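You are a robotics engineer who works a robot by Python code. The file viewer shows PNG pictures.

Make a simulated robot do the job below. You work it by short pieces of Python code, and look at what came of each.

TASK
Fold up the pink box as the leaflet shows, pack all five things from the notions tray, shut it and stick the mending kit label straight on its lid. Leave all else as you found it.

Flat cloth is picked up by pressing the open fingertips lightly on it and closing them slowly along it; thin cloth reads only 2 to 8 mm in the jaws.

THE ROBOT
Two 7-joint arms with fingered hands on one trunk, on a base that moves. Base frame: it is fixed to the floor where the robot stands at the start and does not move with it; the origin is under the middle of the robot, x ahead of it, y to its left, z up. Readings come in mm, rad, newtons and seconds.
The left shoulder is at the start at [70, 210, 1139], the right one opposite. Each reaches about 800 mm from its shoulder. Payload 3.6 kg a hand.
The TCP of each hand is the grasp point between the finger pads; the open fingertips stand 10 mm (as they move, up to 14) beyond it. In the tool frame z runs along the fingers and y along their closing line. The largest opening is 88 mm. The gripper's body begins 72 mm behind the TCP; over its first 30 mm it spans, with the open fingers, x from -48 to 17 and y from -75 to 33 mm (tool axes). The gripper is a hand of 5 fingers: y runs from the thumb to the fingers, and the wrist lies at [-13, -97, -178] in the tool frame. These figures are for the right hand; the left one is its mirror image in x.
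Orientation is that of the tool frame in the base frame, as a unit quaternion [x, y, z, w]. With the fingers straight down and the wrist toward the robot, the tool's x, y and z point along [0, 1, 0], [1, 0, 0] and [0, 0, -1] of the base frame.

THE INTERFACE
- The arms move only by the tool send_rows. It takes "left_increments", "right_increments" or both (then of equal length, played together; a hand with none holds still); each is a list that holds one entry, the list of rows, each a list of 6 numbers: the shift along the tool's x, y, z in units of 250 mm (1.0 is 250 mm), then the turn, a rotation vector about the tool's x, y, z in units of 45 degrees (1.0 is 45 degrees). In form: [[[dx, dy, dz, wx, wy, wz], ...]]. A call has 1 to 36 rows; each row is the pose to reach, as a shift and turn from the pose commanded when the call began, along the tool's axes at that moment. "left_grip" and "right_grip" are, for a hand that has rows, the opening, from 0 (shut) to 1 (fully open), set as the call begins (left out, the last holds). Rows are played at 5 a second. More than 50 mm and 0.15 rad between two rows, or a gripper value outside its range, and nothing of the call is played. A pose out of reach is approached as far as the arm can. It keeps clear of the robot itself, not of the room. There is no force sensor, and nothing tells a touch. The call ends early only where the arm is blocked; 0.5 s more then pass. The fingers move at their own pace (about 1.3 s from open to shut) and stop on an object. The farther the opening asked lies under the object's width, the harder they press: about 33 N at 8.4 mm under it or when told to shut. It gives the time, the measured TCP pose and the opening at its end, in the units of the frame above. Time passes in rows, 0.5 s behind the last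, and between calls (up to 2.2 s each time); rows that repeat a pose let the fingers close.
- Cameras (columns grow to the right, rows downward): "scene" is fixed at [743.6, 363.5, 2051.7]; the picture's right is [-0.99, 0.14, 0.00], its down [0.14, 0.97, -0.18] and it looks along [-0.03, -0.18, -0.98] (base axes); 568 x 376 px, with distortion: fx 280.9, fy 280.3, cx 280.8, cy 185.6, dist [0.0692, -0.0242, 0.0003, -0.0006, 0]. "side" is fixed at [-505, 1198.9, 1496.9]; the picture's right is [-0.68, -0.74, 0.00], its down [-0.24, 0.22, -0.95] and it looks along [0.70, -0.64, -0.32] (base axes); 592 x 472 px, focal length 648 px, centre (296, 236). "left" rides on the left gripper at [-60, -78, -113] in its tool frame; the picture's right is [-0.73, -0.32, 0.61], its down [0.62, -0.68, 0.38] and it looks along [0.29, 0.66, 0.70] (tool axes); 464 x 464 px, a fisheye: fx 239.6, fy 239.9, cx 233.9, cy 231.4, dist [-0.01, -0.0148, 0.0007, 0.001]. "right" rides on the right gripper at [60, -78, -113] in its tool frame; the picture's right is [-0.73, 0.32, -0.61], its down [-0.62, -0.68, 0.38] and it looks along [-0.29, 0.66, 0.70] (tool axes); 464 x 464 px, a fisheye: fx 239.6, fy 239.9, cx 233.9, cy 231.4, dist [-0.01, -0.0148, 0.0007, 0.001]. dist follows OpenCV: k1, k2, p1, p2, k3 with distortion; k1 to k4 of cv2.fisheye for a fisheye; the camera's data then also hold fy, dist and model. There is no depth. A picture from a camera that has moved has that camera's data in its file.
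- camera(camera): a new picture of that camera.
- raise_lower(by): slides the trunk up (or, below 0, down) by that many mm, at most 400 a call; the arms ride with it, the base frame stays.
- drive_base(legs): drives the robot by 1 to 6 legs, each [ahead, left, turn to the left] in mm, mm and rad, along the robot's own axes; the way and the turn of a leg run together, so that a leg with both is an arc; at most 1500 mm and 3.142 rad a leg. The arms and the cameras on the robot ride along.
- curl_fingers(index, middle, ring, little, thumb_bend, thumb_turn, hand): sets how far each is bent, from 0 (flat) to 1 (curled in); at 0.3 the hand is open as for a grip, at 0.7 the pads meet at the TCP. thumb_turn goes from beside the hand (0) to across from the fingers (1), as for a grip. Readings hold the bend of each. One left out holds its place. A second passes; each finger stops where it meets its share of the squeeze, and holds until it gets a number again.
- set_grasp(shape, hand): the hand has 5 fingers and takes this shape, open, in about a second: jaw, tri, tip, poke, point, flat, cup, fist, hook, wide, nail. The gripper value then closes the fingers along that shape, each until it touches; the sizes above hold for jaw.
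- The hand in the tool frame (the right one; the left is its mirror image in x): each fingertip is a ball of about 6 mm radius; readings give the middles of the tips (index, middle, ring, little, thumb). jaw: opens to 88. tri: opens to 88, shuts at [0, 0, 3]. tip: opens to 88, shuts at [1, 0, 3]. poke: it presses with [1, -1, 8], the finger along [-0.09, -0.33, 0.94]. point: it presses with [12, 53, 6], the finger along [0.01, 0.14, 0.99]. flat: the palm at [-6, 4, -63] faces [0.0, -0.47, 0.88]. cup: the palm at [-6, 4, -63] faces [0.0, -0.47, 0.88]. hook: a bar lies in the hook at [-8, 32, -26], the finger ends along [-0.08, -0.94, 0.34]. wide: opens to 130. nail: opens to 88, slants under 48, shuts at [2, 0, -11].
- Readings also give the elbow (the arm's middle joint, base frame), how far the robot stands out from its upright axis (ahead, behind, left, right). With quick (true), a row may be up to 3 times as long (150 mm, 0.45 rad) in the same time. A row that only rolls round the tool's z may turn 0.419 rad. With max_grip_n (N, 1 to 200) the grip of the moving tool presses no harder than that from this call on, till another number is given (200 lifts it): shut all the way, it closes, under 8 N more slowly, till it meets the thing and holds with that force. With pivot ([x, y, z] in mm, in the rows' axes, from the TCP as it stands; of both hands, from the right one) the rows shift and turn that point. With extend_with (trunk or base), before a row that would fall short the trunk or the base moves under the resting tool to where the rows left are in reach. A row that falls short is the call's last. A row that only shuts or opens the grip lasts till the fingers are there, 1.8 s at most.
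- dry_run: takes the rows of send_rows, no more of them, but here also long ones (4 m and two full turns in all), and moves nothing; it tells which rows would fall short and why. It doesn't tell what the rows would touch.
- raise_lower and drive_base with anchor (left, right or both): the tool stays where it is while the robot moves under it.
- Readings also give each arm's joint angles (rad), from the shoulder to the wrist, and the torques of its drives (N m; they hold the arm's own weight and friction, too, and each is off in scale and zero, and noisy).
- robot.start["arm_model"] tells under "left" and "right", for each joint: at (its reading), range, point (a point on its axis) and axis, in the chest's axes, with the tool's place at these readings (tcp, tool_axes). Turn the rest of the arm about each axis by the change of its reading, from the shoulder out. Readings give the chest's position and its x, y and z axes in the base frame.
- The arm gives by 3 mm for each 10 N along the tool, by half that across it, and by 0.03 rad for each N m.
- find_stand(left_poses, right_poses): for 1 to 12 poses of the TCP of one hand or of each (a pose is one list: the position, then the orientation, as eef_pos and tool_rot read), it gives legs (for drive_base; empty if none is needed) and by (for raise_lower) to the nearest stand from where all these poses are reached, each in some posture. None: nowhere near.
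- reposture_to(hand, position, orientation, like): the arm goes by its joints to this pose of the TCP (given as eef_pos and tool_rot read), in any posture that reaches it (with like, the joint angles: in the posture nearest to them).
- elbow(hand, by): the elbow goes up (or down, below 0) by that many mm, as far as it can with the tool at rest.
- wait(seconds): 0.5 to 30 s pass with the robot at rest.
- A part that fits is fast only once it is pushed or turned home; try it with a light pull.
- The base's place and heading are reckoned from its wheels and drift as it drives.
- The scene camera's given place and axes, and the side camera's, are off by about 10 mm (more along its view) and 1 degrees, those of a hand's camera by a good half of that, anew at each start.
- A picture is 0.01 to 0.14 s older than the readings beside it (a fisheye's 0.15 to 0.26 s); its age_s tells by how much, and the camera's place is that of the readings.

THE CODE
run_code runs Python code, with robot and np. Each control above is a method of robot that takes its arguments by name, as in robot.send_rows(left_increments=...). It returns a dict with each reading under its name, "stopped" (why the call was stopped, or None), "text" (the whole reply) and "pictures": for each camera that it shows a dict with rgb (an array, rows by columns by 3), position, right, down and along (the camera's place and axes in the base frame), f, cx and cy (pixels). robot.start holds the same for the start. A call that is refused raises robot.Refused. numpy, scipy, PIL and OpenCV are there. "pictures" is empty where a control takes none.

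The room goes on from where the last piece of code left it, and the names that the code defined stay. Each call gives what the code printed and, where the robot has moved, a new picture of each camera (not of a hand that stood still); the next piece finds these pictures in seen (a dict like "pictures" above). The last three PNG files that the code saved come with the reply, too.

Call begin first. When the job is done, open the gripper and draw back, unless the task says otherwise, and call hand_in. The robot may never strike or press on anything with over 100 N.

Request:
begin()

```text
The code runs in /workdir/runs/start0.
time_s: 0.0
left_eef_pos: [535.9, 113.7, 1160.1]
left_tool_rot: [0.706, 0.708, -0.001, -0.001]
left_grip_width: 87.6
left_shape: jaw
left_bend: [0.3, 0.3, 0.3, 0.3, 0.3, 0.97]
left_fingertips: [[-5.2, 49.0, 1.7], [8.7, 49.7, 3.4], [22.8, 50.3, -0.7], [35.4, 48.3, -16.0], [-0.8, -50.3, 1.0]]
left_joint angles: [2.175, 0.644, -1.716, 1.758, 1.504, -1.41, 1.121]
left_joint torques: [12.79, -1.44, 5.75, -2.8, -0.5, 0.07, 0.09]
left_elbow: [289.9, 372.3, 1284.4]
right_eef_pos: [448.6, -296.6, 1134.4]
right_tool_rot: [0.708, 0.706, 0.0, -0.001]
right_grip_width: 87.5
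right_shape: jaw
right_bend: [0.3, 0.3, 0.3, 0.3, 0.3, 0.97]
right_fingertips: [[5.1, 49.4, 1.7], [-8.2, 50.0, 3.3], [-22.2, 50.1, 0.4], [-35.9, 47.8, -15.7], [-0.1, -49.9, 1.4]]
right_joint angles: [-0.068, 2.084, 0.412, 2.122, -1.41, 1.07, -2.351]
right_joint torques: [6.84, 8.23, 3.96, -3.11, -0.37, -0.44, -0.01]
right_elbow: [107.5, -474.7, 1297.7]
trunk travel left (down, up): [-675.0, 265.0]
robot x, y, heading: [-2.4, -0.3, 0.004]
stands out: [601.0, 267.0, 438.0, 551.0]
chest position: [0.5, -0.0, 1140.3]
chest axes: [[1.0, 0.0, -0.0011], [0.0, 1.0, 0.0003], [0.0011, -0.0003, 1.0]]
at 0 s; pictures: scene, right, left, side
```

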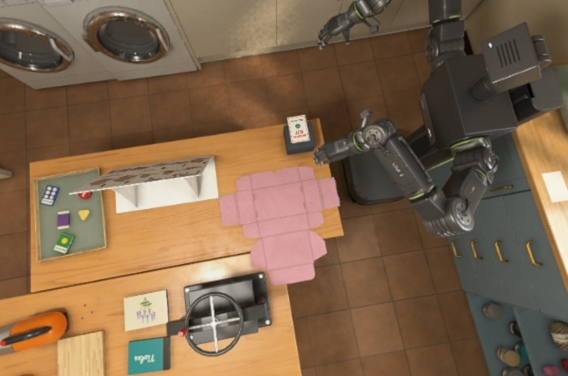

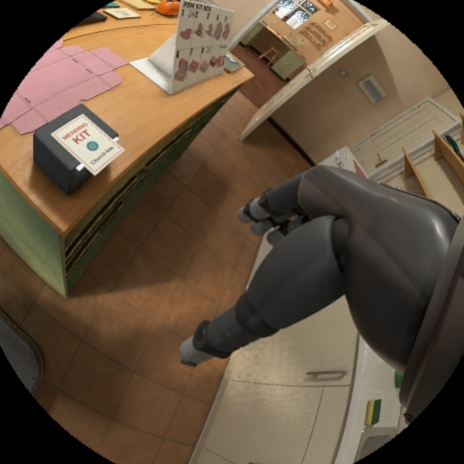

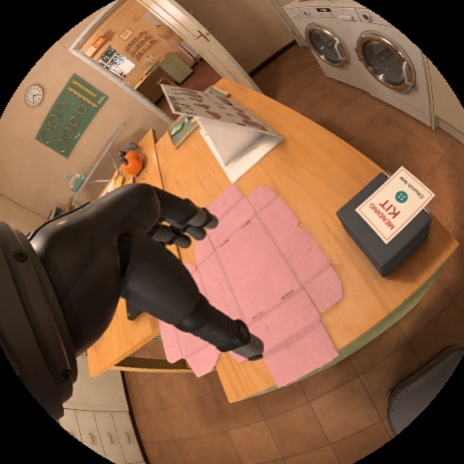

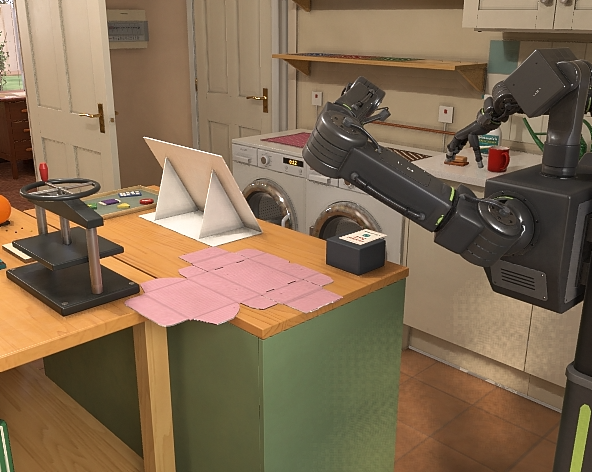

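```python
import os, json
from PIL import Image
print(os.getcwd(), os.listdir('.'))
s=robot.start
for k,v in s.items():
    if k not in('pictures','text'): print(k, v)
for c,p in s['pictures'].items():
    print(c,{k:v for k,v in p.items() if k!='rgb'})
im=Image.fromarray(s['pictures']['scene']['rgb']); im.crop((0,90,380,376)).resize((1330,1001),Image.LANCZOS).save('a.png')
im=Image.fromarray(s['pictures']['right']['rgb']); im.crop((0,0,260,220)).resize((1170,990),Image.LANCZOS).save('b.png')
im=Image.fromarray(s['pictures']['left']['rgb']); im.crop((130,60,464,420)).resize((1002,1080),Image.LANCZOS).save('c.png')
```

```text
/workdir/runs/start0 ['now.json', '.link', '.new', '.mark', '.shown', 'printed.txt', 'pics']
stopped None
time_s 0.0
left_eef_pos [535.9, 113.7, 1160.1]
left_tool_rot [0.706, 0.708, -0.001, -0.001]
left_grip_width 87.6
left_shape jaw
left_bend [0.3, 0.3, 0.3, 0.3, 0.3, 0.97]
left_fingertips [[-5.2, 49.0, 1.7], [8.7, 49.7, 3.4], [22.8, 50.3, -0.7], [35.4, 48.3, -16.0], [-0.8, -50.3, 1.0]]
left_joint angles [2.175, 0.644, -1.716, 1.758, 1.504, -1.41, 1.121]
left_joint torques [12.79, -1.44, 5.75, -2.8, -0.5, 0.07, 0.09]
left_elbow [289.9, 372.3, 1284.4]
right_eef_pos [448.6, -296.6, 1134.4]
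right_tool_rot [0.708, 0.706, 0.0, -0.001]
right_grip_width 87.5
right_shape jaw
right_bend [0.3, 0.3, 0.3, 0.3, 0.3, 0.97]
right_fingertips [[5.1, 49.4, 1.7], [-8.2, 50.0, 3.3], [-22.2, 50.1, 0.4], [-35.9, 47.8, -15.7], [-0.1, -49.9, 1.4]]
right_joint angles [-0.068, 2.084, 0.412, 2.122, -1.41, 1.07, -2.351]
right_joint torques [6.84, 8.23, 3.96, -3.11, -0.37, -0.44, -0.01]
right_elbow [107.5, -474.7, 1297.7]
trunk travel left (down, up) [-675.0, 265.0]
robot x, y, heading [-2.4, -0.3, 0.004]
stands out [601.0, 267.0, 438.0, 551.0]
chest position [0.5, -0.0, 1140.3]
chest axes [[1.0, 0.0, -0.0011], [0.0, 1.0, 0.0003], [0.0011, -0.0003, 1.0]]
arm_model {'left': {'at': [2.17433, 0.64455, -1.71566, 1.75755, 1.50535, -1.41005, 1.12068], 'range': [[-1.15192, 2.96706], [-0.40143, 2.56563], [-2.56563, 2.56563], [0.03491, 2.51327], [-2.86234, 2.86234], [-1.41372, 1.41372], [-3.00197, 3.00197]], 'point': [[68.7, 142.7, -1.0], [68.7, 210.6, -1.0], [129.2, 265.9, 40.8], [287.1, 372.0, 144.7], [349.9, 302.1, 171.2], [436.9, 126.1, 197.2], [470.0, 126.1, 153.3]], 'axis': [[0.0, -1.0, 0.0003], [-0.5685, 0.0002, 0.8227], [-0.6576, -0.601, -0.4543], [0.4912, 0.1151, -0.8634], [-0.4392, 0.8887, -0.1314], [-0.7185, -0.4352, -0.5426], [-0.6028, 0.0002, 0.7979]], 'slides': [False, False, False, False, False, False, False], 'tcp': [534.0, 113.4, 19.5], 'tool_axes': [[0.0001, 1.0, -0.0002], [1.0, -0.0001, 0.0012], [0.0012, -0.0002, -1.0]]}, 'right': {'at': [-0.06737, 2.0834, 0.4119, 2.12232, -1.41058, 1.06989, -2.35026], 'range': [[-1.15192, 2.96706], [-0.40143, 2.56563], [-2.56563, 2.56563], [0.03491, 2.51327], [-2.86234, 2.86234], [-1.41372, 1.41372], [-3.00197, 3.00197]], 'point': [[68.7, -142.0, -0.9], [68.7, -209.9, -0.9], [71.7, -290.1, 44.2], [106.0, -471.5, 157.7], [193.9, -432.0, 173.1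], [348.6, -308.5, 170.8], [381.8, -308.5, 126.9]], 'axis': [[0.0, -1.0, 0.0003], [-0.9978, 0.0, 0.0663], [0.0325, -0.8713, 0.4896], [-0.3466, 0.4496, 0.8232], [0.7814, 0.6239, -0.0117], [-0.5675, 0.7028, -0.429], [0.6027, -0.0003, -0.7979]], 'slides': [False, False, False, False, False, False, False], 'tcp': [445.7, -295.9, -6.9], 'tool_axes': [[0.0001, 1.0, -0.0003], [1.0, -0.0001, 0.0012], [0.0012, -0.0003, -1.0]]}}
scene {'position': array([ 743.6,  363.5, 2051.7]), 'right': array([-0.9895,  0.1448,  0.    ]), 'down': array([ 0.1425,  0.9738, -0.1773]), 'along': array([-0.0257, -0.1754, -0.9842]), 'f': 280.9, 'cx': 280.8, 'cy': 185.6, 'fy': 280.3, 'dist': array([ 0.0692, -0.0242,  0.0003, -0.0006,  0.    ]), 'model': 'radial', 'age_s': 0.083}
right {'position': array([ 370.9, -237.5, 1247.7]), 'right': array([ 0.3235, -0.7271,  0.6055]), 'down': array([-0.6825, -0.6225, -0.383 ]), 'along': array([ 0.6555, -0.2895, -0.6975]), 'f': 239.6, 'cx': 233.9, 'cy': 231.4, 'fy': 239.9, 'dist': array([-0.01  , -0.0148,  0.0007,  0.001 ]), 'model': 'fisheye', 'age_s': 0.221}
left {'position': array([ 460.1,   51.7, 1274.1]), 'right': array([-0.3235, -0.726 , -0.6068]), 'down': array([-0.682 ,  0.6234, -0.3824]), 'along': array([ 0.6559,  0.2902, -0.6968]), 'f': 239.6, 'cx': 233.9, 'cy': 231.4, 'fy': 239.9, 'dist': array([-0.01  , -0.0148,  0.0007,  0.001 ]), 'model': 'fisheye', 'age_s': 0.18}
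side {'position': array([-505. , 1198.9, 1496.9]), 'right': array([-0.676 , -0.7369,  0.    ]), 'down': array([-0.2368,  0.2172, -0.947 ]), 'along': array([ 0.6978, -0.6402, -0.3213]), 'f': 648.4, 'cx': 296.0, 'cy': 236.0, 'age_s': 0.113}
at 0 s; pictures: a.png, b.png, c.png
```

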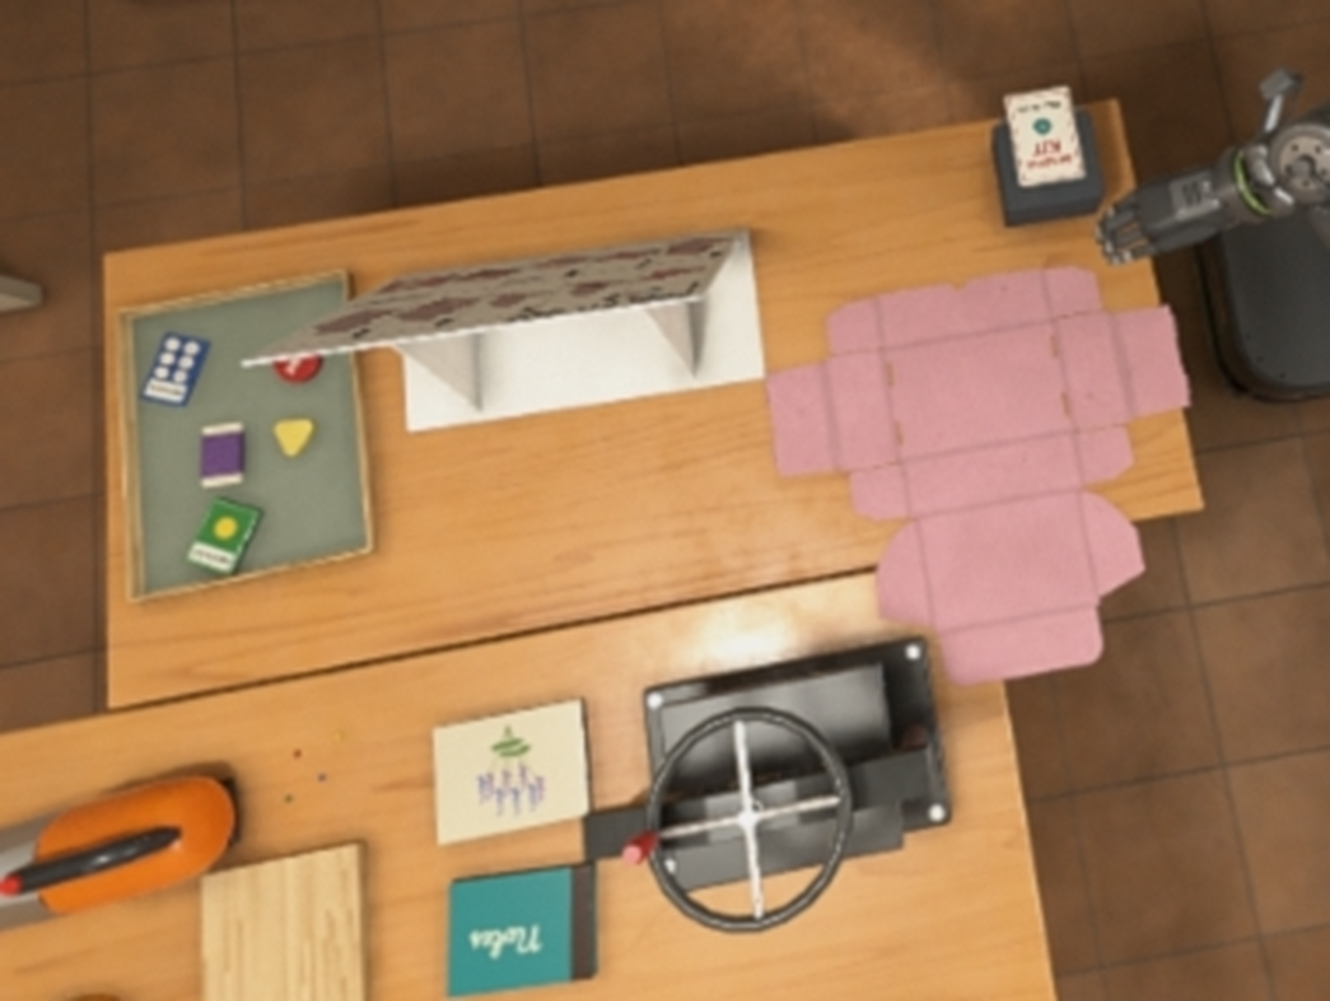

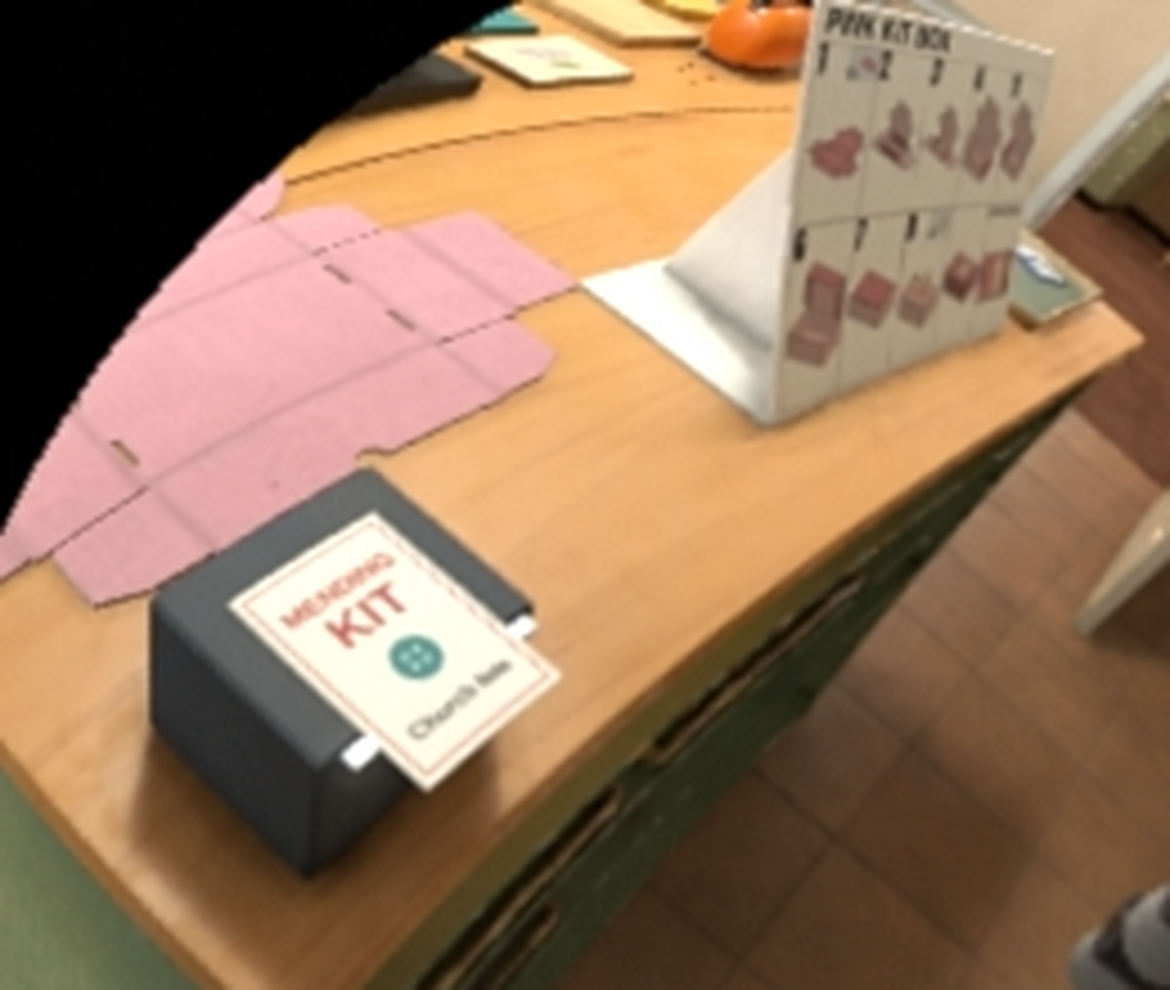

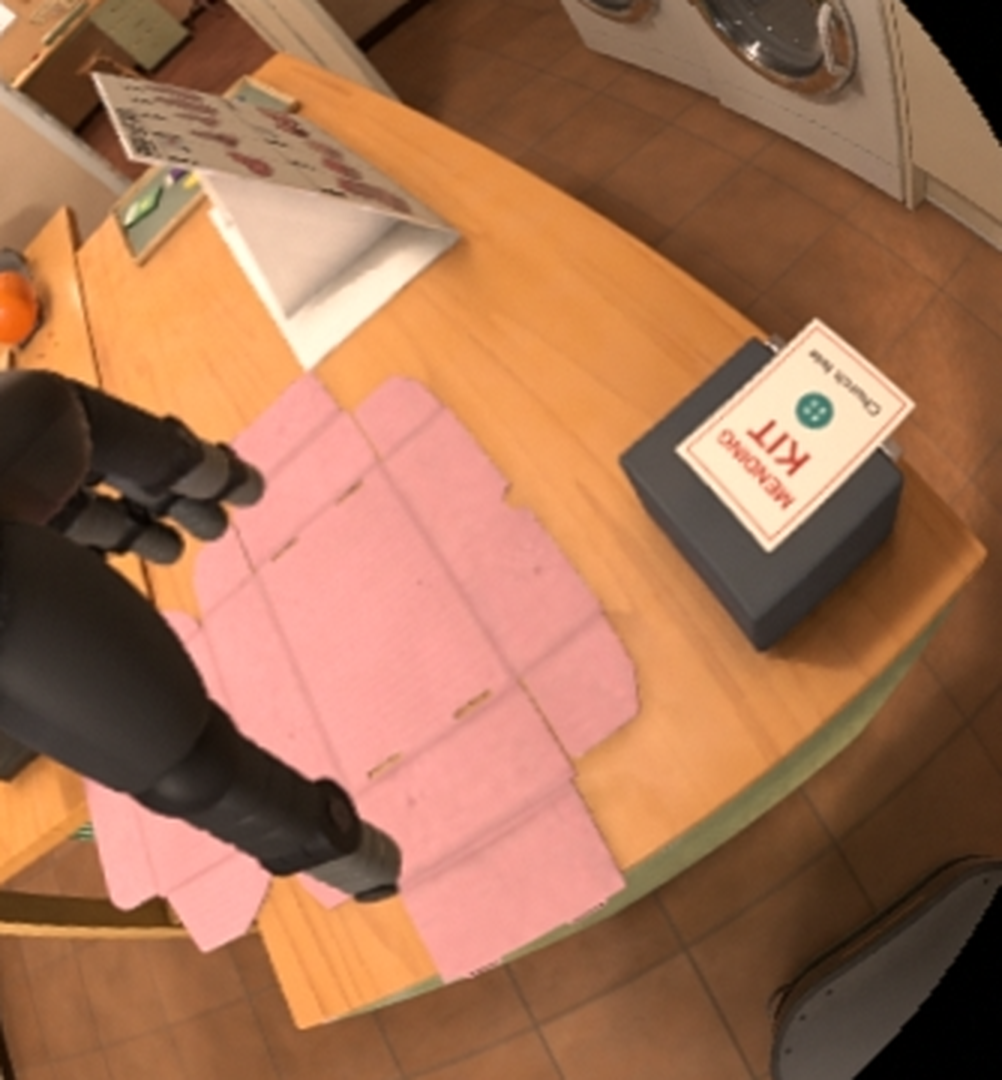

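```python
lib = r'''
import numpy as np, cv2, time
from PIL import Image, ImageDraw
from scipy.spatial.transform import Rotation as Rot, Slerp
np.set_printoptions(precision=1, suppress=True, linewidth=170)
def Kmat(p): return np.array([[p['f'],0,p['cx']],[0,p.get('fy',p['f']),p['cy']],[0,0,1.]])
def camR(p): return np.array([p['right'],p['down'],p['along']]).T
def ray(p,u,v):
    pt=np.array([[[u,v]]],float); m=p.get('model')
    if m=='fisheye':
        x=(u-p['cx'])/p['f']; y=(v-p['cy'])/p['fy']; td=np.hypot(x,y); k=p['dist']; t=td
        for i in range(20): t=td/(1+k[0]*t**2+k[1]*t**4+k[2]*t**6+k[3]*t**8)
        d=np.array([np.sin(t)*x/max(td,1e-9),np.sin(t)*y/max(td,1e-9),np.cos(t)])
    else:
        n=cv2.undistortPoints(pt,Kmat(p),np.array(p['dist']) if m else None)[0,0]; d=np.array([n[0],n[1],1.])
    d=camR(p)@d
    return np.array(p['position'],float),d/np.linalg.norm(d)
def proj(p,P):
    P=np.atleast_2d(np.array(P,float)); Q=(P-p['position'])@camR(p); m=p.get('model')
    if m=='fisheye':
        r=np.hypot(Q[:,0],Q[:,1]); t=np.arctan2(r,Q[:,2]); k=p['dist']
        td=t*(1+k[0]*t**2+k[1]*t**4+k[2]*t**6+k[3]*t**8); r=np.maximum(r,1e-9)
        return np.c_[p['cx']+p['f']*td*Q[:,0]/r,p['cy']+p['fy']*td*Q[:,1]/r]
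    x=Q[:,0]/Q[:,2]; y=Q[:,1]/Q[:,2]
    if m:
        k1,k2,p1,p2,k3=p['dist']; r2=x*x+y*y; f=1+k1*r2+k2*r2**2+k3*r2**3
        x,y=x*f+2*p1*x*y+p2*(r2+2*x*x),y*f+p1*(r2+2*y*y)+2*p2*x*y
    return np.c_[p['cx']+p['f']*x,p['cy']+p.get('fy',p['f'])*y]
def onz(p,u,v,z):
    o,d=ray(p,u,v); return o+d*(z-o[2])/d[2]
def tri(*obs):
    A=np.zeros((3,3)); b=np.zeros(3); rs=[]
    for p,u,v in obs:
        o,d=ray(p,u,v); M=np.eye(3)-np.outer(d,d); A+=M; b+=M@o; rs.append((o,M))
    X=np.linalg.solve(A,b); return X,np.array([np.linalg.norm(M@(X-o)) for o,M in rs])
def ortho(p,x0,x1,y0,y1,z,s=3.0,name=None,grid=20):
    # top view: picture right = +x, picture up = +y
    xs=np.arange(x0,x1,1/s); ys=np.arange(y1,y0,-1/s); X,Y=np.meshgrid(xs,ys)
    uv=proj(p,np.c_[X.ravel(),Y.ravel(),np.full(X.size,z)]).astype(np.float32)
    im=cv2.remap(p['rgb'],uv[:,0].reshape(X.shape),uv[:,1].reshape(X.shape),cv2.INTER_CUBIC)
    I=Image.fromarray(im); D=ImageDraw.Draw(I,'RGBA')
    if grid:
        for x in range(int(np.ceil(x0/grid))*grid,int(x1),grid):
            D.line([((x-x0)*s,0),((x-x0)*s,I.size[1])],fill=(0,0,255,45)); D.text(((x-x0)*s+2,2),str(x),fill=(0,0,120,255))
        for y in range(int(np.ceil(y0/grid))*grid,int(y1),grid):
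            D.line([(0,(y1-y)*s),(I.size[0],(y1-y)*s)],fill=(0,0,255,45)); D.text((2,(y1-y)*s+2),str(y),fill=(0,0,120,255))
    if name: I.save(name)
    return I
def look(p,target,fov=50,size=900,name=None,up=(0,0,1)):
    # virtual upright pinhole camera
    o=np.array(p['position'],float); a=np.array(target,float)-o; a/=np.linalg.norm(a)
    r=np.cross(a,up); r/=np.linalg.norm(r); d=np.cross(a,r); f=size/2/np.tan(np.radians(fov/2))
    U,V=np.meshgrid(np.arange(size)-size/2,np.arange(size)-size/2)
    P=o+100*(a+np.outer(U.ravel()/f,r)+np.outer(V.ravel()/f,d))
    uv=proj(p,P).astype(np.float32)
    im=cv2.remap(p['rgb'],uv[:,0].reshape(U.shape),uv[:,1].reshape(U.shape),cv2.INTER_CUBIC)
    if name: Image.fromarray(im).save(name)
    return dict(rgb=im,position=o,right=r,down=d,along=a,f=f,cx=size/2,cy=size/2)
def crop(p,box,k,name):
    im=Image.fromarray(p['rgb']).crop(box); im=im.resize((int(im.size[0]*k),int(im.size[1]*k)),Image.LANCZOS); im.save(name); return im
'''
open('lib.py','w').write(lib); exec(lib)
P0=robot.start['pictures']
L,Rr,Sc,Sd=P0['left'],P0['right'],P0['scene'],P0['side']
def c_(x,y): return (L,130+x/3-.33,60+y/3-.33)
def b_(x,y): return (Rr,x/4.5-.39,y/4.5-.39)
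def a_(x,y): return (Sc,x/3.5-.36,90+y/3.5-.36)
print('table corner',tri(c_(987,550),a_(1116,100),(Sd,408,267)))
print('table corner2',tri(c_(300,1028),a_(1203,508),(Sd,262,331)))
print('leaf base corner',tri(c_(308,368),b_(580,285),a_(763,375),(Sd,211,246)))
print('leaf front corner',tri(c_(458,236),b_(768,424),a_(748,231),(Sd,262,232)))
print('label corner',tri(c_(770,550),b_(228,605),a_(1085,178)))
print('label corner',tri(c_(913,405),b_(428,790),a_(1068,86)))
print('leaf top',tri(c_(92,73),b_(1052,48),a_(243,362),(Sd,143,137)))
print('far corner',tri(c_(277,55),b_(1142,342),a_(104,254)))
```

```text
table corner (array([ 498.5, -133.5,  851.3]), array([0.5, 1. , 0.8]))
table corner2 (array([483.5, 397.5, 852. ]), array([6.7, 2.5, 5.5]))
leaf base corner (array([988.1, 164.6, 861.6]), array([6.5, 3.7, 4.9, 6.6]))
leaf front corner (array([986.2, -23.4, 863. ]), array([5.2, 2.4, 1.9, 5.8]))
label corner (array([566.5,  -7.2, 936.7]), array([3.6, 4.3, 2.3]))
label corner (array([ 569. , -122.4,  934.4]), array([1.8, 3.4, 2. ]))
leaf top (array([1400.6,  127.2, 1129.6]), array([ 7.7,  4.8,  3.9, 11.5]))
far corner (array([1744. ,  -99.6,  862.7]), array([7.7, 6.4, 1.7]))
at 0 s; pictures: none, as the robot has not moved
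```

```python
ortho(Sc,-900,2400,-1600,1000,0,s=0.36,name='a.png',grid=200)
ortho(Sc,400,1800,-200,750,853,s=0.95,name='b.png',grid=50)
ortho(L,440,1020,-60,620,853,s=1.7,name='c.png',grid=20)
```

```text
at 0 s; pictures: a.png, b.png, c.png
```

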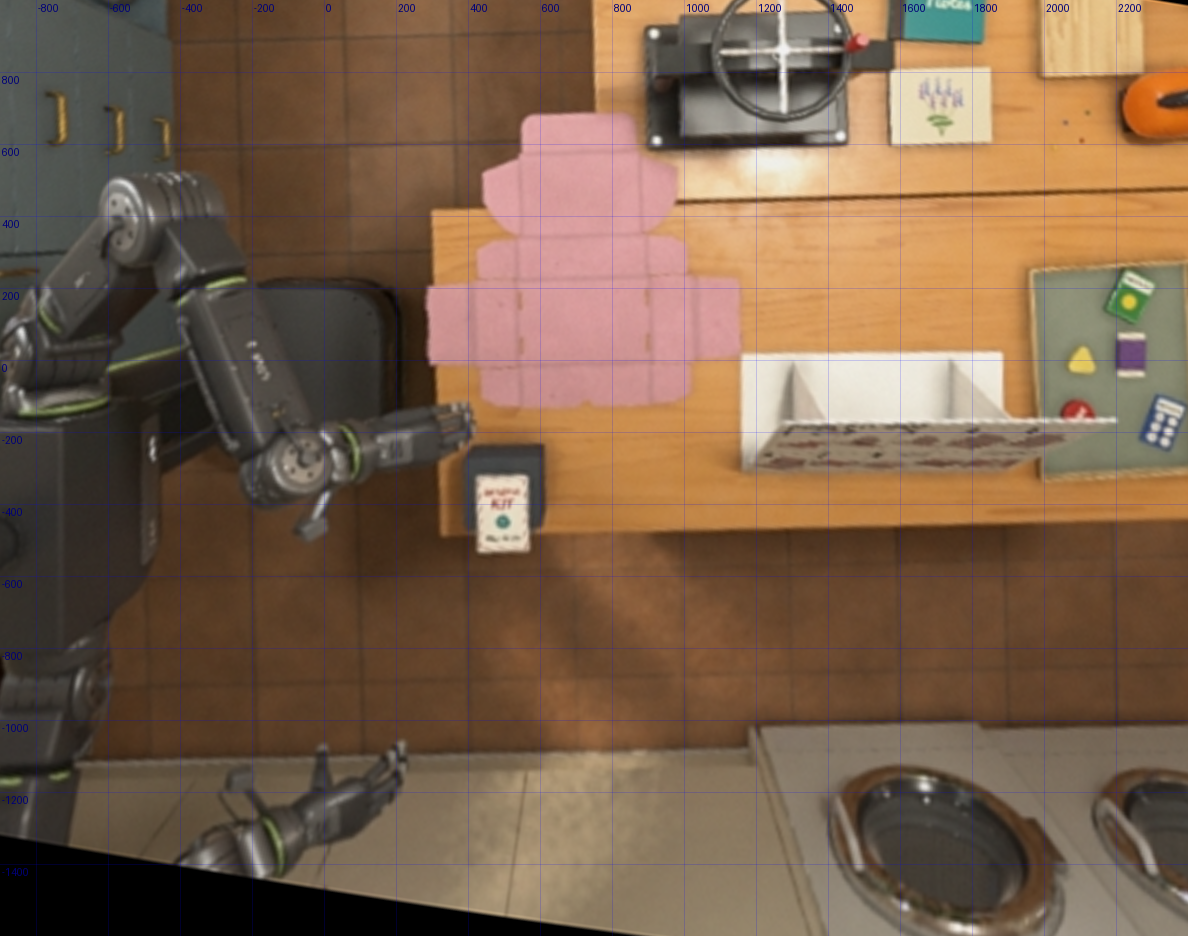

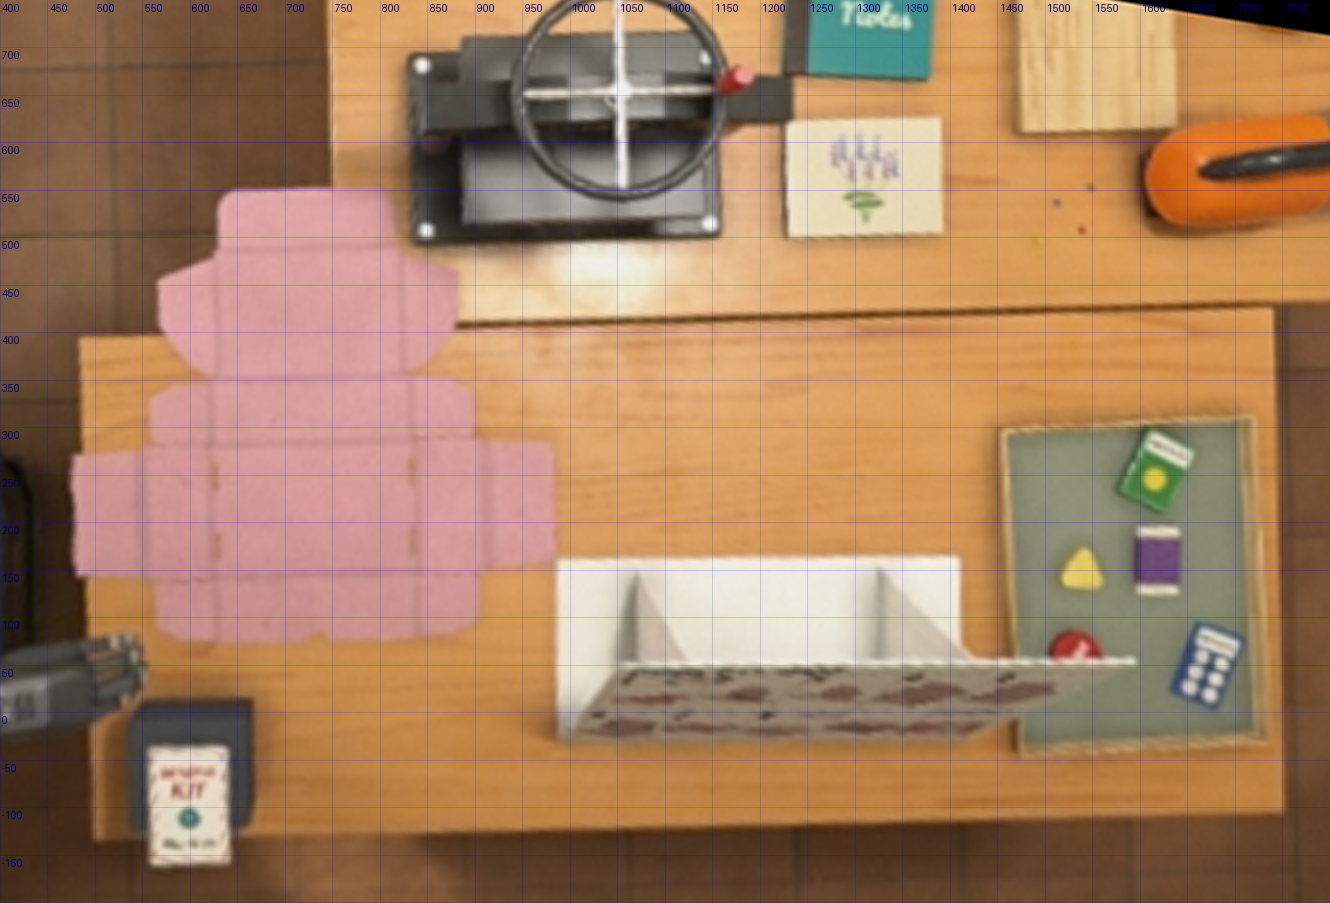

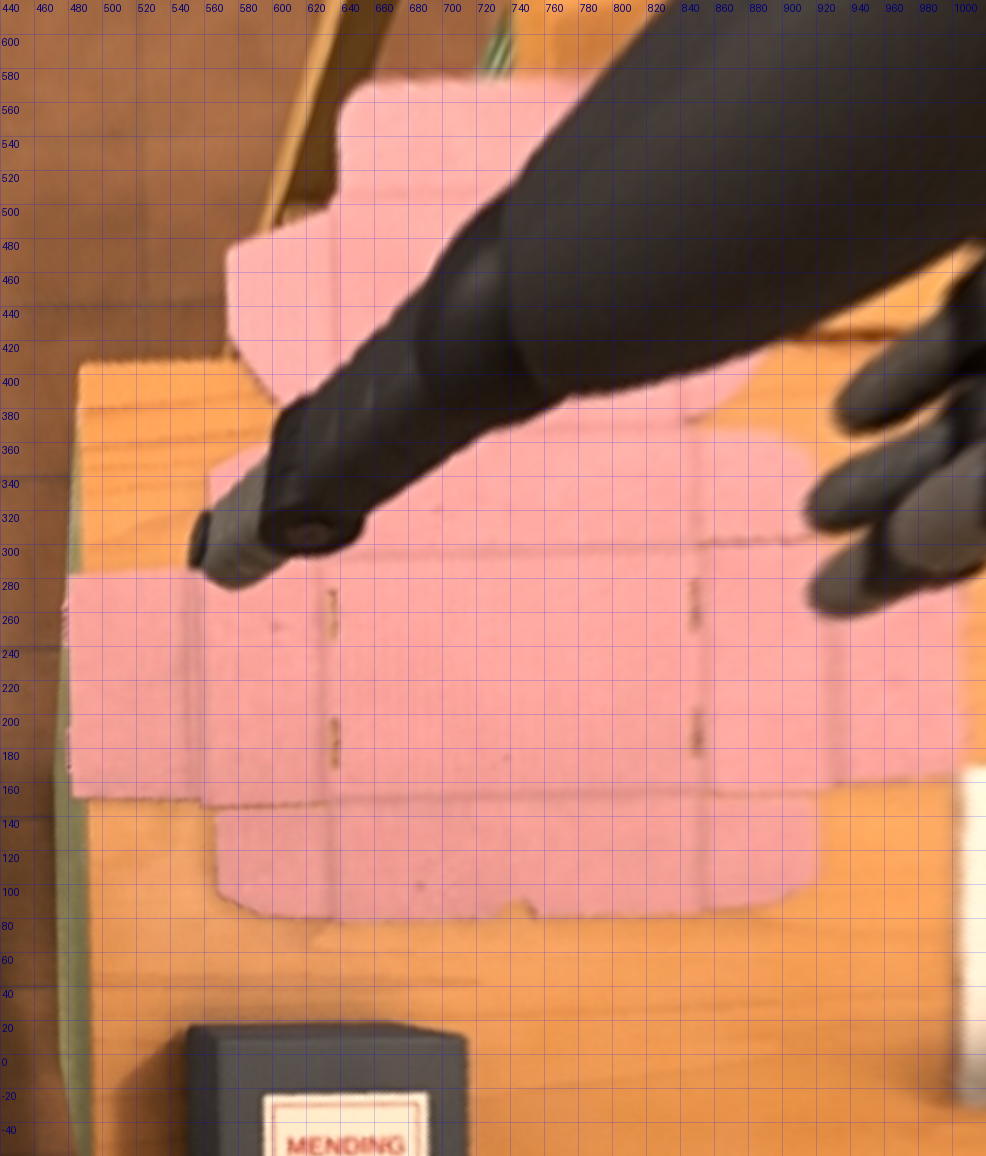

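```python
lib2 = r'''
ST={}; CMD={}
def upd(r,sync=None):
    for k,v in r.items():
        if k not in ('pictures','text'): ST[k]=v
    for h in (sync or []): CMD[h]=meas(h)
    if r.get('stopped'): print('STOPPED:',r['stopped'])
    return r
def meas(h): return np.array(ST[h+'_eef_pos'],float),Rot.from_quat(ST[h+'_tool_rot'])
def both(r): return upd(r,['left','right'])
def show(hs=('left','right')):
    for h in hs:
        p,R=meas(h); c,Rc=CMD[h]
        print(h,'pos',p,'err',p-c,'rot err deg',np.degrees((R*Rc.inv()).as_rotvec()),'w',ST[h+'_grip_width'],'q',np.round(ST[h+'_joint angles'],2).tolist(),'elb',ST[h+'_elbow'])
def base(): print('t',ST['time_s'],'base',ST['robot x, y, heading'],'chest',ST['chest position'],'out',ST['stands out'],'trunk',ST['trunk travel left (down, up)'])
def cam(c):
    r=robot.camera(camera=c); return r['pictures'][c]
'''
open('lib2.py','w').write(lib2); exec(lib2)
both(robot.start)
r=both(robot.raise_lower(by=100)); base()
r=both(robot.drive_base(legs=[[60,-560,0]])); print(r['text']); base()
```

```text
t 1.8 base [-2.4, -0.3, 0.004] chest [0.8, -0.2, 1239.2] out [601.0, 267.0, 438.0, 551.0] trunk [-775.0, 165.0]
time_s: 5.6
left_eef_pos: [601.2, -463.2, 1258.4]
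left_tool_rot: [0.709, 0.705, 0.0, -0.001]
left_grip_width: 87.6
left_shape: jaw
left_bend: [0.3, 0.3, 0.3, 0.3, 0.3, 0.97]
left_fingertips: [[-5.2, 49.0, 1.7], [8.7, 49.7, 3.4], [22.8, 50.3, -0.7], [35.4, 48.3, -16.0], [-0.8, -50.3, 1.0]]
left_joint angles: [2.176, 0.642, -1.716, 1.752, 1.51, -1.412, 1.117]
left_joint torques: [12.92, -1.36, 5.58, -2.62, -0.51, 0.03, 0.1]
left_elbow: [357.6, -204.6, 1384.2]
right_eef_pos: [510.9, -872.7, 1232.8]
right_tool_rot: [0.709, 0.706, 0.0, -0.001]
right_grip_width: 87.5
right_shape: jaw
right_bend: [0.3, 0.3, 0.3, 0.3, 0.3, 0.97]
right_fingertips: [[5.1, 49.4, 1.7], [-8.2, 50.0, 3.3], [-22.2, 50.1, 0.4], [-35.9, 47.8, -15.7], [-0.1, -49.9, 1.4]]
right_joint angles: [-0.066, 2.086, 0.415, 2.119, -1.403, 1.073, -2.354]
right_joint torques: [7.36, 8.18, 4.1, -2.91, -0.36, -0.45, -0.01]
right_elbow: [166.1, -1042.3, 1394.2]
trunk travel left (down, up): [-773.0, 167.0]
robot x, y, heading: [60.5, -572.1, -0.006]
stands out: [601.0, 267.0, 437.0, 551.0]
chest position: [64.7, -573.8, 1238.1]
chest axes: [[1.0, -0.0049, -0.001], [0.0049, 1.0, 0.0008], [0.001, -0.0008, 1.0]]
t 5.6 base [60.5, -572.1, -0.006] chest [64.7, -573.8, 1238.1] out [601.0, 267.0, 437.0, 551.0] trunk [-773.0, 167.0]
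at 6 s; pictures: scene, right, left, side
```

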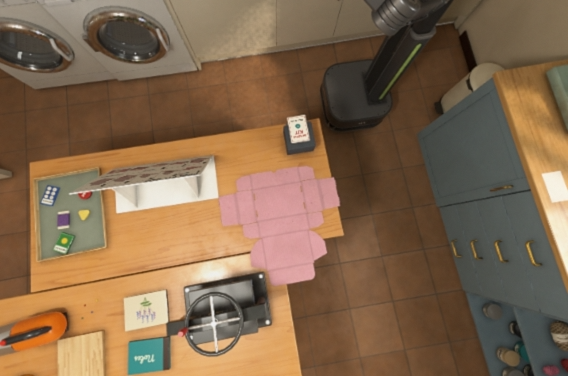

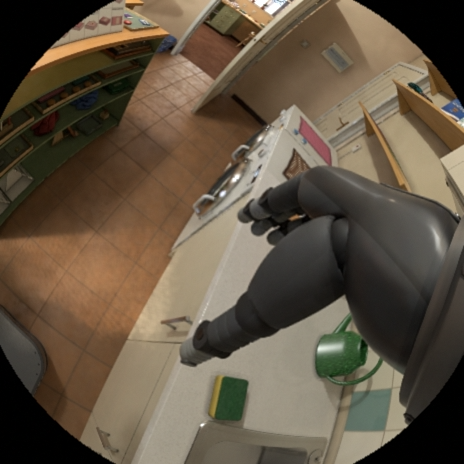

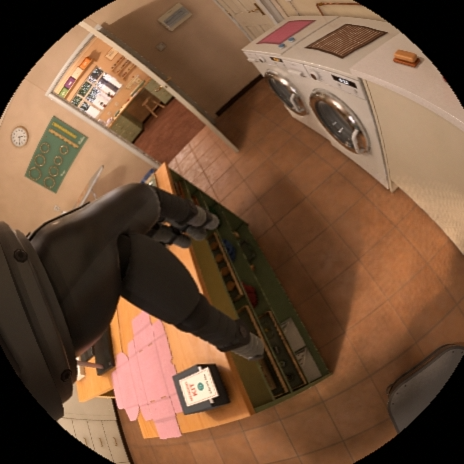

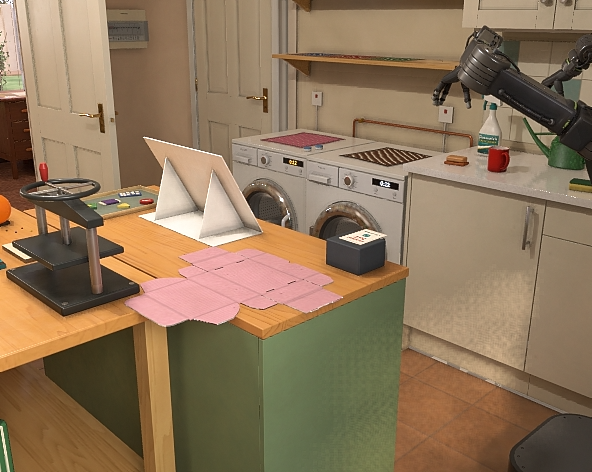

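```python
r=both(robot.drive_base(legs=[[0,0,np.pi/2+0.006]])); base()
r=both(robot.drive_base(legs=[[10,-700,0]])); base(); show()
```

```text
t 9.6 base [62.2, -571.4, 1.533] chest [63.7, -571.7, 1239.8] out [601.0, 267.0, 438.0, 550.0] trunk [-773.0, 167.0]
t 14.1 base [769.6, -586.7, 1.532] chest [768.2, -583.8, 1237.7] out [601.0, 267.0, 437.0, 551.0] trunk [-773.0, 167.0]
left pos [ 678.3  -46.1 1259.3] err [0. 0. 0.] rot err deg [0. 0. 0.] w 87.6 q [2.18, 0.64, -1.72, 1.75, 1.51, -1.41, 1.12] elb [410.7, -283.6, 1384.2]
right pos [1083.3 -149.3 1233.2] err [0. 0. 0.] rot err deg [0. 0. 0.] w 87.5 q [-0.07, 2.09, 0.42, 2.12, -1.4, 1.07, -2.35] elb [1244.0, -499.3, 1394.1]
at 14 s; pictures: scene, right, left, side
```

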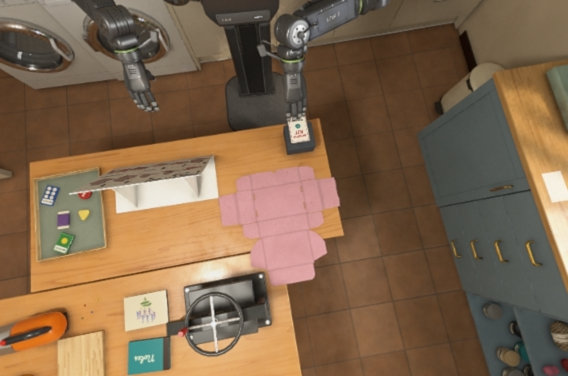

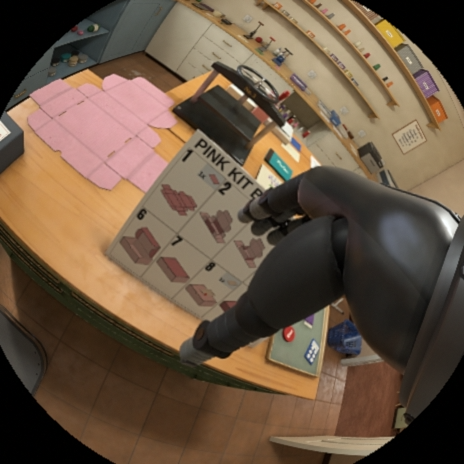

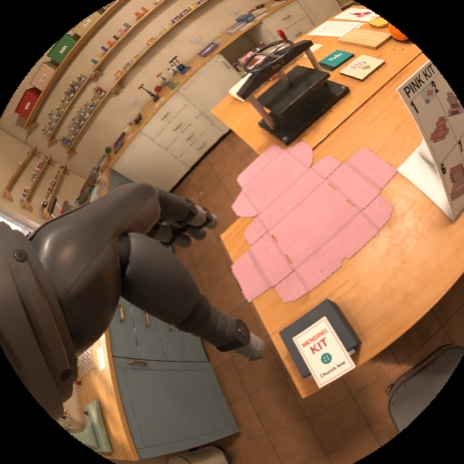

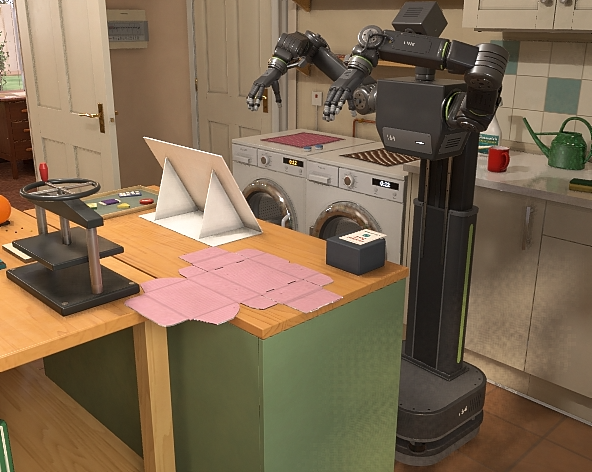

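```python
lib3 = r'''
def RD(yaw,pitch=0,roll=0):
    # fingers down, tool y (thumb->fingers) toward azimuth yaw (deg); pitch>0 swings the fingers toward tool y; roll about the tool's y
    a=np.radians(yaw); y=np.array([np.cos(a),np.sin(a),0]); z=np.array([0,0,-1.]); x=np.cross(y,z)
    return Rot.from_matrix(np.c_[x,y,z])*Rot.from_rotvec([-np.radians(pitch),0,0])*Rot.from_rotvec([0,np.radians(roll),0])
def to_rows(c,poses):
    p0,R0=c
    return [list(map(float,np.r_[R0.inv().apply(np.array(p,float)-p0)/250,(R0.inv()*R).as_rotvec()/(np.pi/4)])) for p,R in poses]
def interp(a,b,n):
    (p0,R0),(p1,R1)=a,b; rv=(R0.inv()*R1).as_rotvec(); p1=np.array(p1,float)
    return [(p0+(p1-p0)*t,R0*Rot.from_rotvec(rv*t)) for t in np.arange(1,n+1)/n]
def nsteps(a,b,v,w):
    return max(1,int(np.ceil(np.linalg.norm(np.array(b[0],float)-a[0])/v-1e-6)),int(np.ceil((a[1].inv()*b[1]).magnitude()/w-1e-6)))
def play(paths,grip=None,**kw):
    # paths: hand -> list of absolute poses (equal length)
    n=max(len(v) for v in paths.values()); paths={h:list(v)+[v[-1]]*(n-len(v)) for h,v in paths.items()}
    i=0
    while i<n:
        j=min(n,i+36)
        while True:
            if all((CMD[h][1].inv()*R).magnitude()<2.8 for h in paths for _,R in paths[h][i:j]): break
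            j-=1
        a={h+'_increments':[to_rows(CMD[h],paths[h][i:j])] for h in paths}
        if grip and i==0:
            for h,g in grip.items(): a[h+'_grip']=float(g)
        r=upd(robot.send_rows(**a,**kw))
        if r.get('stopped'):
            print(r['text'][:600])
            for h in paths: CMD[h]=meas(h)
            return r
        for h in paths: CMD[h]=(np.array(paths[h][j-1][0],float),paths[h][j-1][1])
        i=j
    return r
def fill(h,t,prev):
    if isinstance(t,tuple) and len(t)==2: return (np.array(t[0] if t[0] is not None else prev[0],float),t[1] if t[1] is not None else prev[1])
    return (np.array(t,float),prev[1])
def mkpaths(left=None,right=None,v=30,w=0.12):
    T={h:t for h,t in (('left',left),('right',right)) if t is not None}
    cur={h:CMD[h] for h in T}; paths={h:[] for h in T}; m=max(len(t) for t in T.values())
    for k in range(m):
        tg={h:(fill(h,T[h][k],cur[h]) if k<len(T[h]) else cur[h]) for h in T}
        n=max(nsteps(cur[h],tg[h],v,w) for h in T)
        for h in T: paths[h]+=interp(cur[h],tg[h],n); cur[h]=tg[h]
    return paths
def go(left=None,right=None,v=30,w=0.12,grip=None,hold=0,**kw):
    # left/right: list of waypoints, each pos or (pos,R)
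    paths=mkpaths(left,right,v,w)
    for h in paths: paths[h]+=[paths[h][-1]]*hold
    return play(paths,grip,**kw)
def dry(left=None,right=None,v=45,w=0.14):
    paths=mkpaths(left,right,v,w); a={}
    for h in paths:
        P=paths[h]
        if len(P)>36: P=[P[int(round(i))] for i in np.linspace(0,len(P)-1,36)]
        a[h+'_increments']=[to_rows(CMD[h],P)]
    r=robot.dry_run(**a); print(r['text']); return r
def rel(h,dx=0,dy=0,dz=0): return CMD[h][0]+np.array([dx,dy,dz],float)
def grip(h,g,n=1,**kw): return play({h:[CMD[h]]*n},{h:g},**kw)
def tips(h):
    p,R=meas(h); return p+R.apply(np.array(ST[h+'_fingertips']))
'''
open('lib3.py','w').write(lib3); exec(lib3)
Rv=RD(75,20)
camp=np.array([1130,-170,1130]); tcp=camp-Rv.apply([60,-78,-113]); print(tcp)
dry(right=[(tcp,Rv)])
```

```text
[1216.9  -77.4 1050.5]
every row is in reach
right fingertips at the last pose, as now bent (base frame): [[1223.0, -33.0, 1065.0], [1237.0, -35.0, 1065.0], [1250.0, -40.0, 1067.0], [1261.0, -50.0, 1082.0], [1204.0, -124.0, 1032.0]]
at 14 s; pictures: scene, side
```

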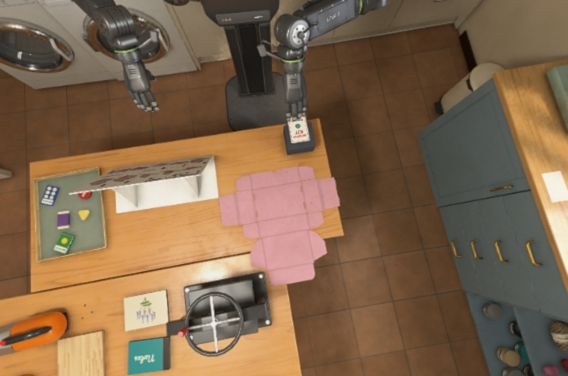

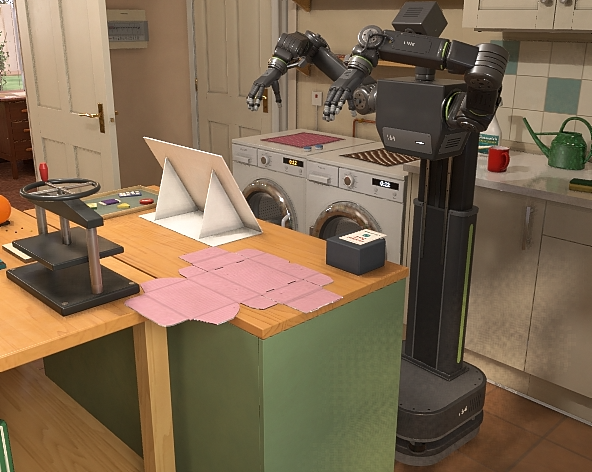

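```python
upd(robot.set_grasp(shape='fist',hand='right'))
r=go(right=[(tcp,Rv)]); show(['right'])
p=cam('right'); LV1=p
look(p,[1130,50,995],fov=70,size=1200,name='a.png');
```

```text
right pos [1216.1  -78.5 1049.5] err [-0.8 -1.1 -1. ] rot err deg [-0.1  0.   0.3] w 0.0 q [-0.41, 1.69, 0.16, 2.03, -2.58, 0.71, -1.83] elb [1283.2, -492.5, 1265.6]
at 18 s; pictures: scene, right, side, a.png
```

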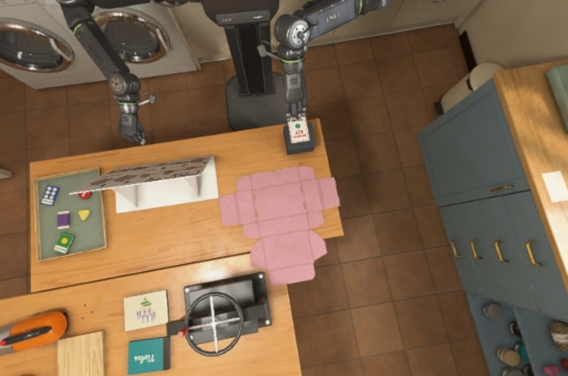

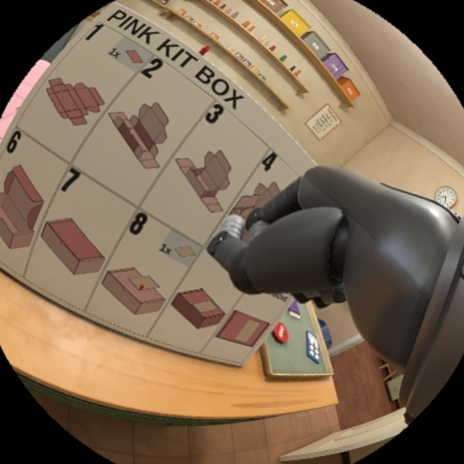

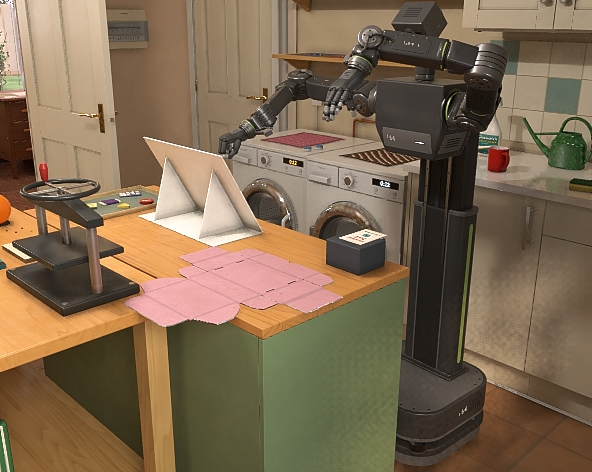

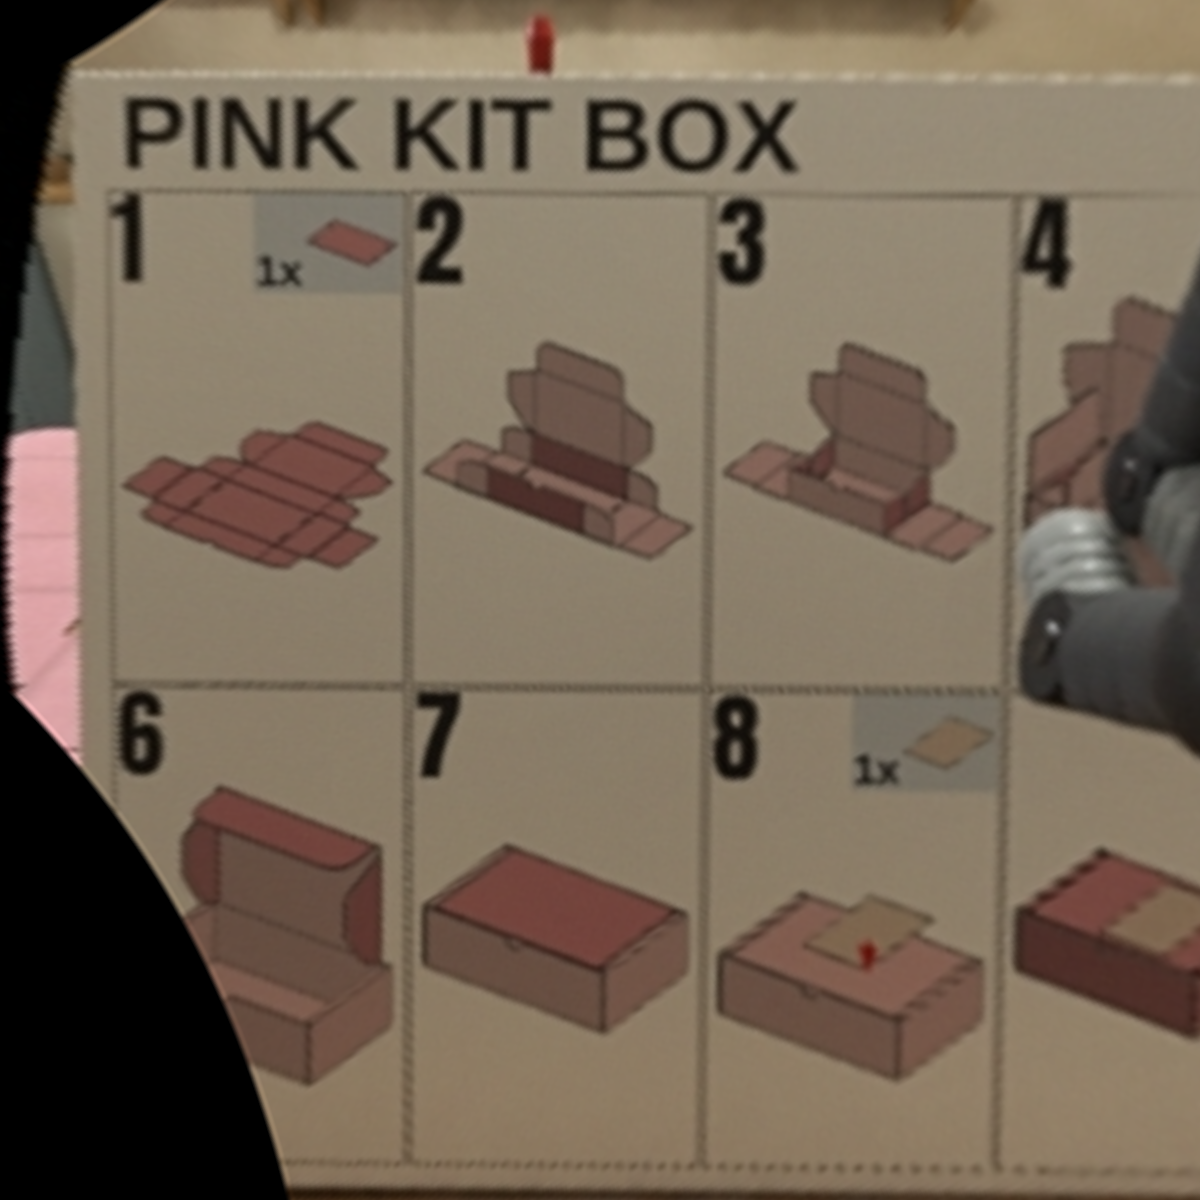

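```python
Rv=RD(62,20)
camp=np.array([1320,-115,1130]); tcp=camp-Rv.apply([60,-78,-113]); print(tcp)
d=dry(right=[(tcp,Rv)])
if 'every row' in d['text']:
    r=go(right=[(tcp,Rv)]); show(['right'])
    p=cam('right'); LV2=p
    look(p,[1310,50,1000],fov=80,size=1200,name='a.png');
```

```text
[1425.5  -44.3 1050.5]
every row is in reach
right fingertips at the last pose, as now bent (base frame): [[1410.0, -63.0, 1094.0], [1421.0, -70.0, 1094.0], [1431.0, -79.0, 1097.0], [1439.0, -84.0, 1101.0], [1413.0, -31.0, 1071.0]]
right pos [1424.3  -44.4 1052.5] err [-1.2 -0.1  2. ] rot err deg [-0.3 -0.3 -0. ] w 0.0 q [-0.73, 1.98, 0.11, 1.29, -2.14, 0.19, -1.93] elb [1262.5, -428.3, 1314.1]
at 21 s; pictures: scene, right, side, a.png
```

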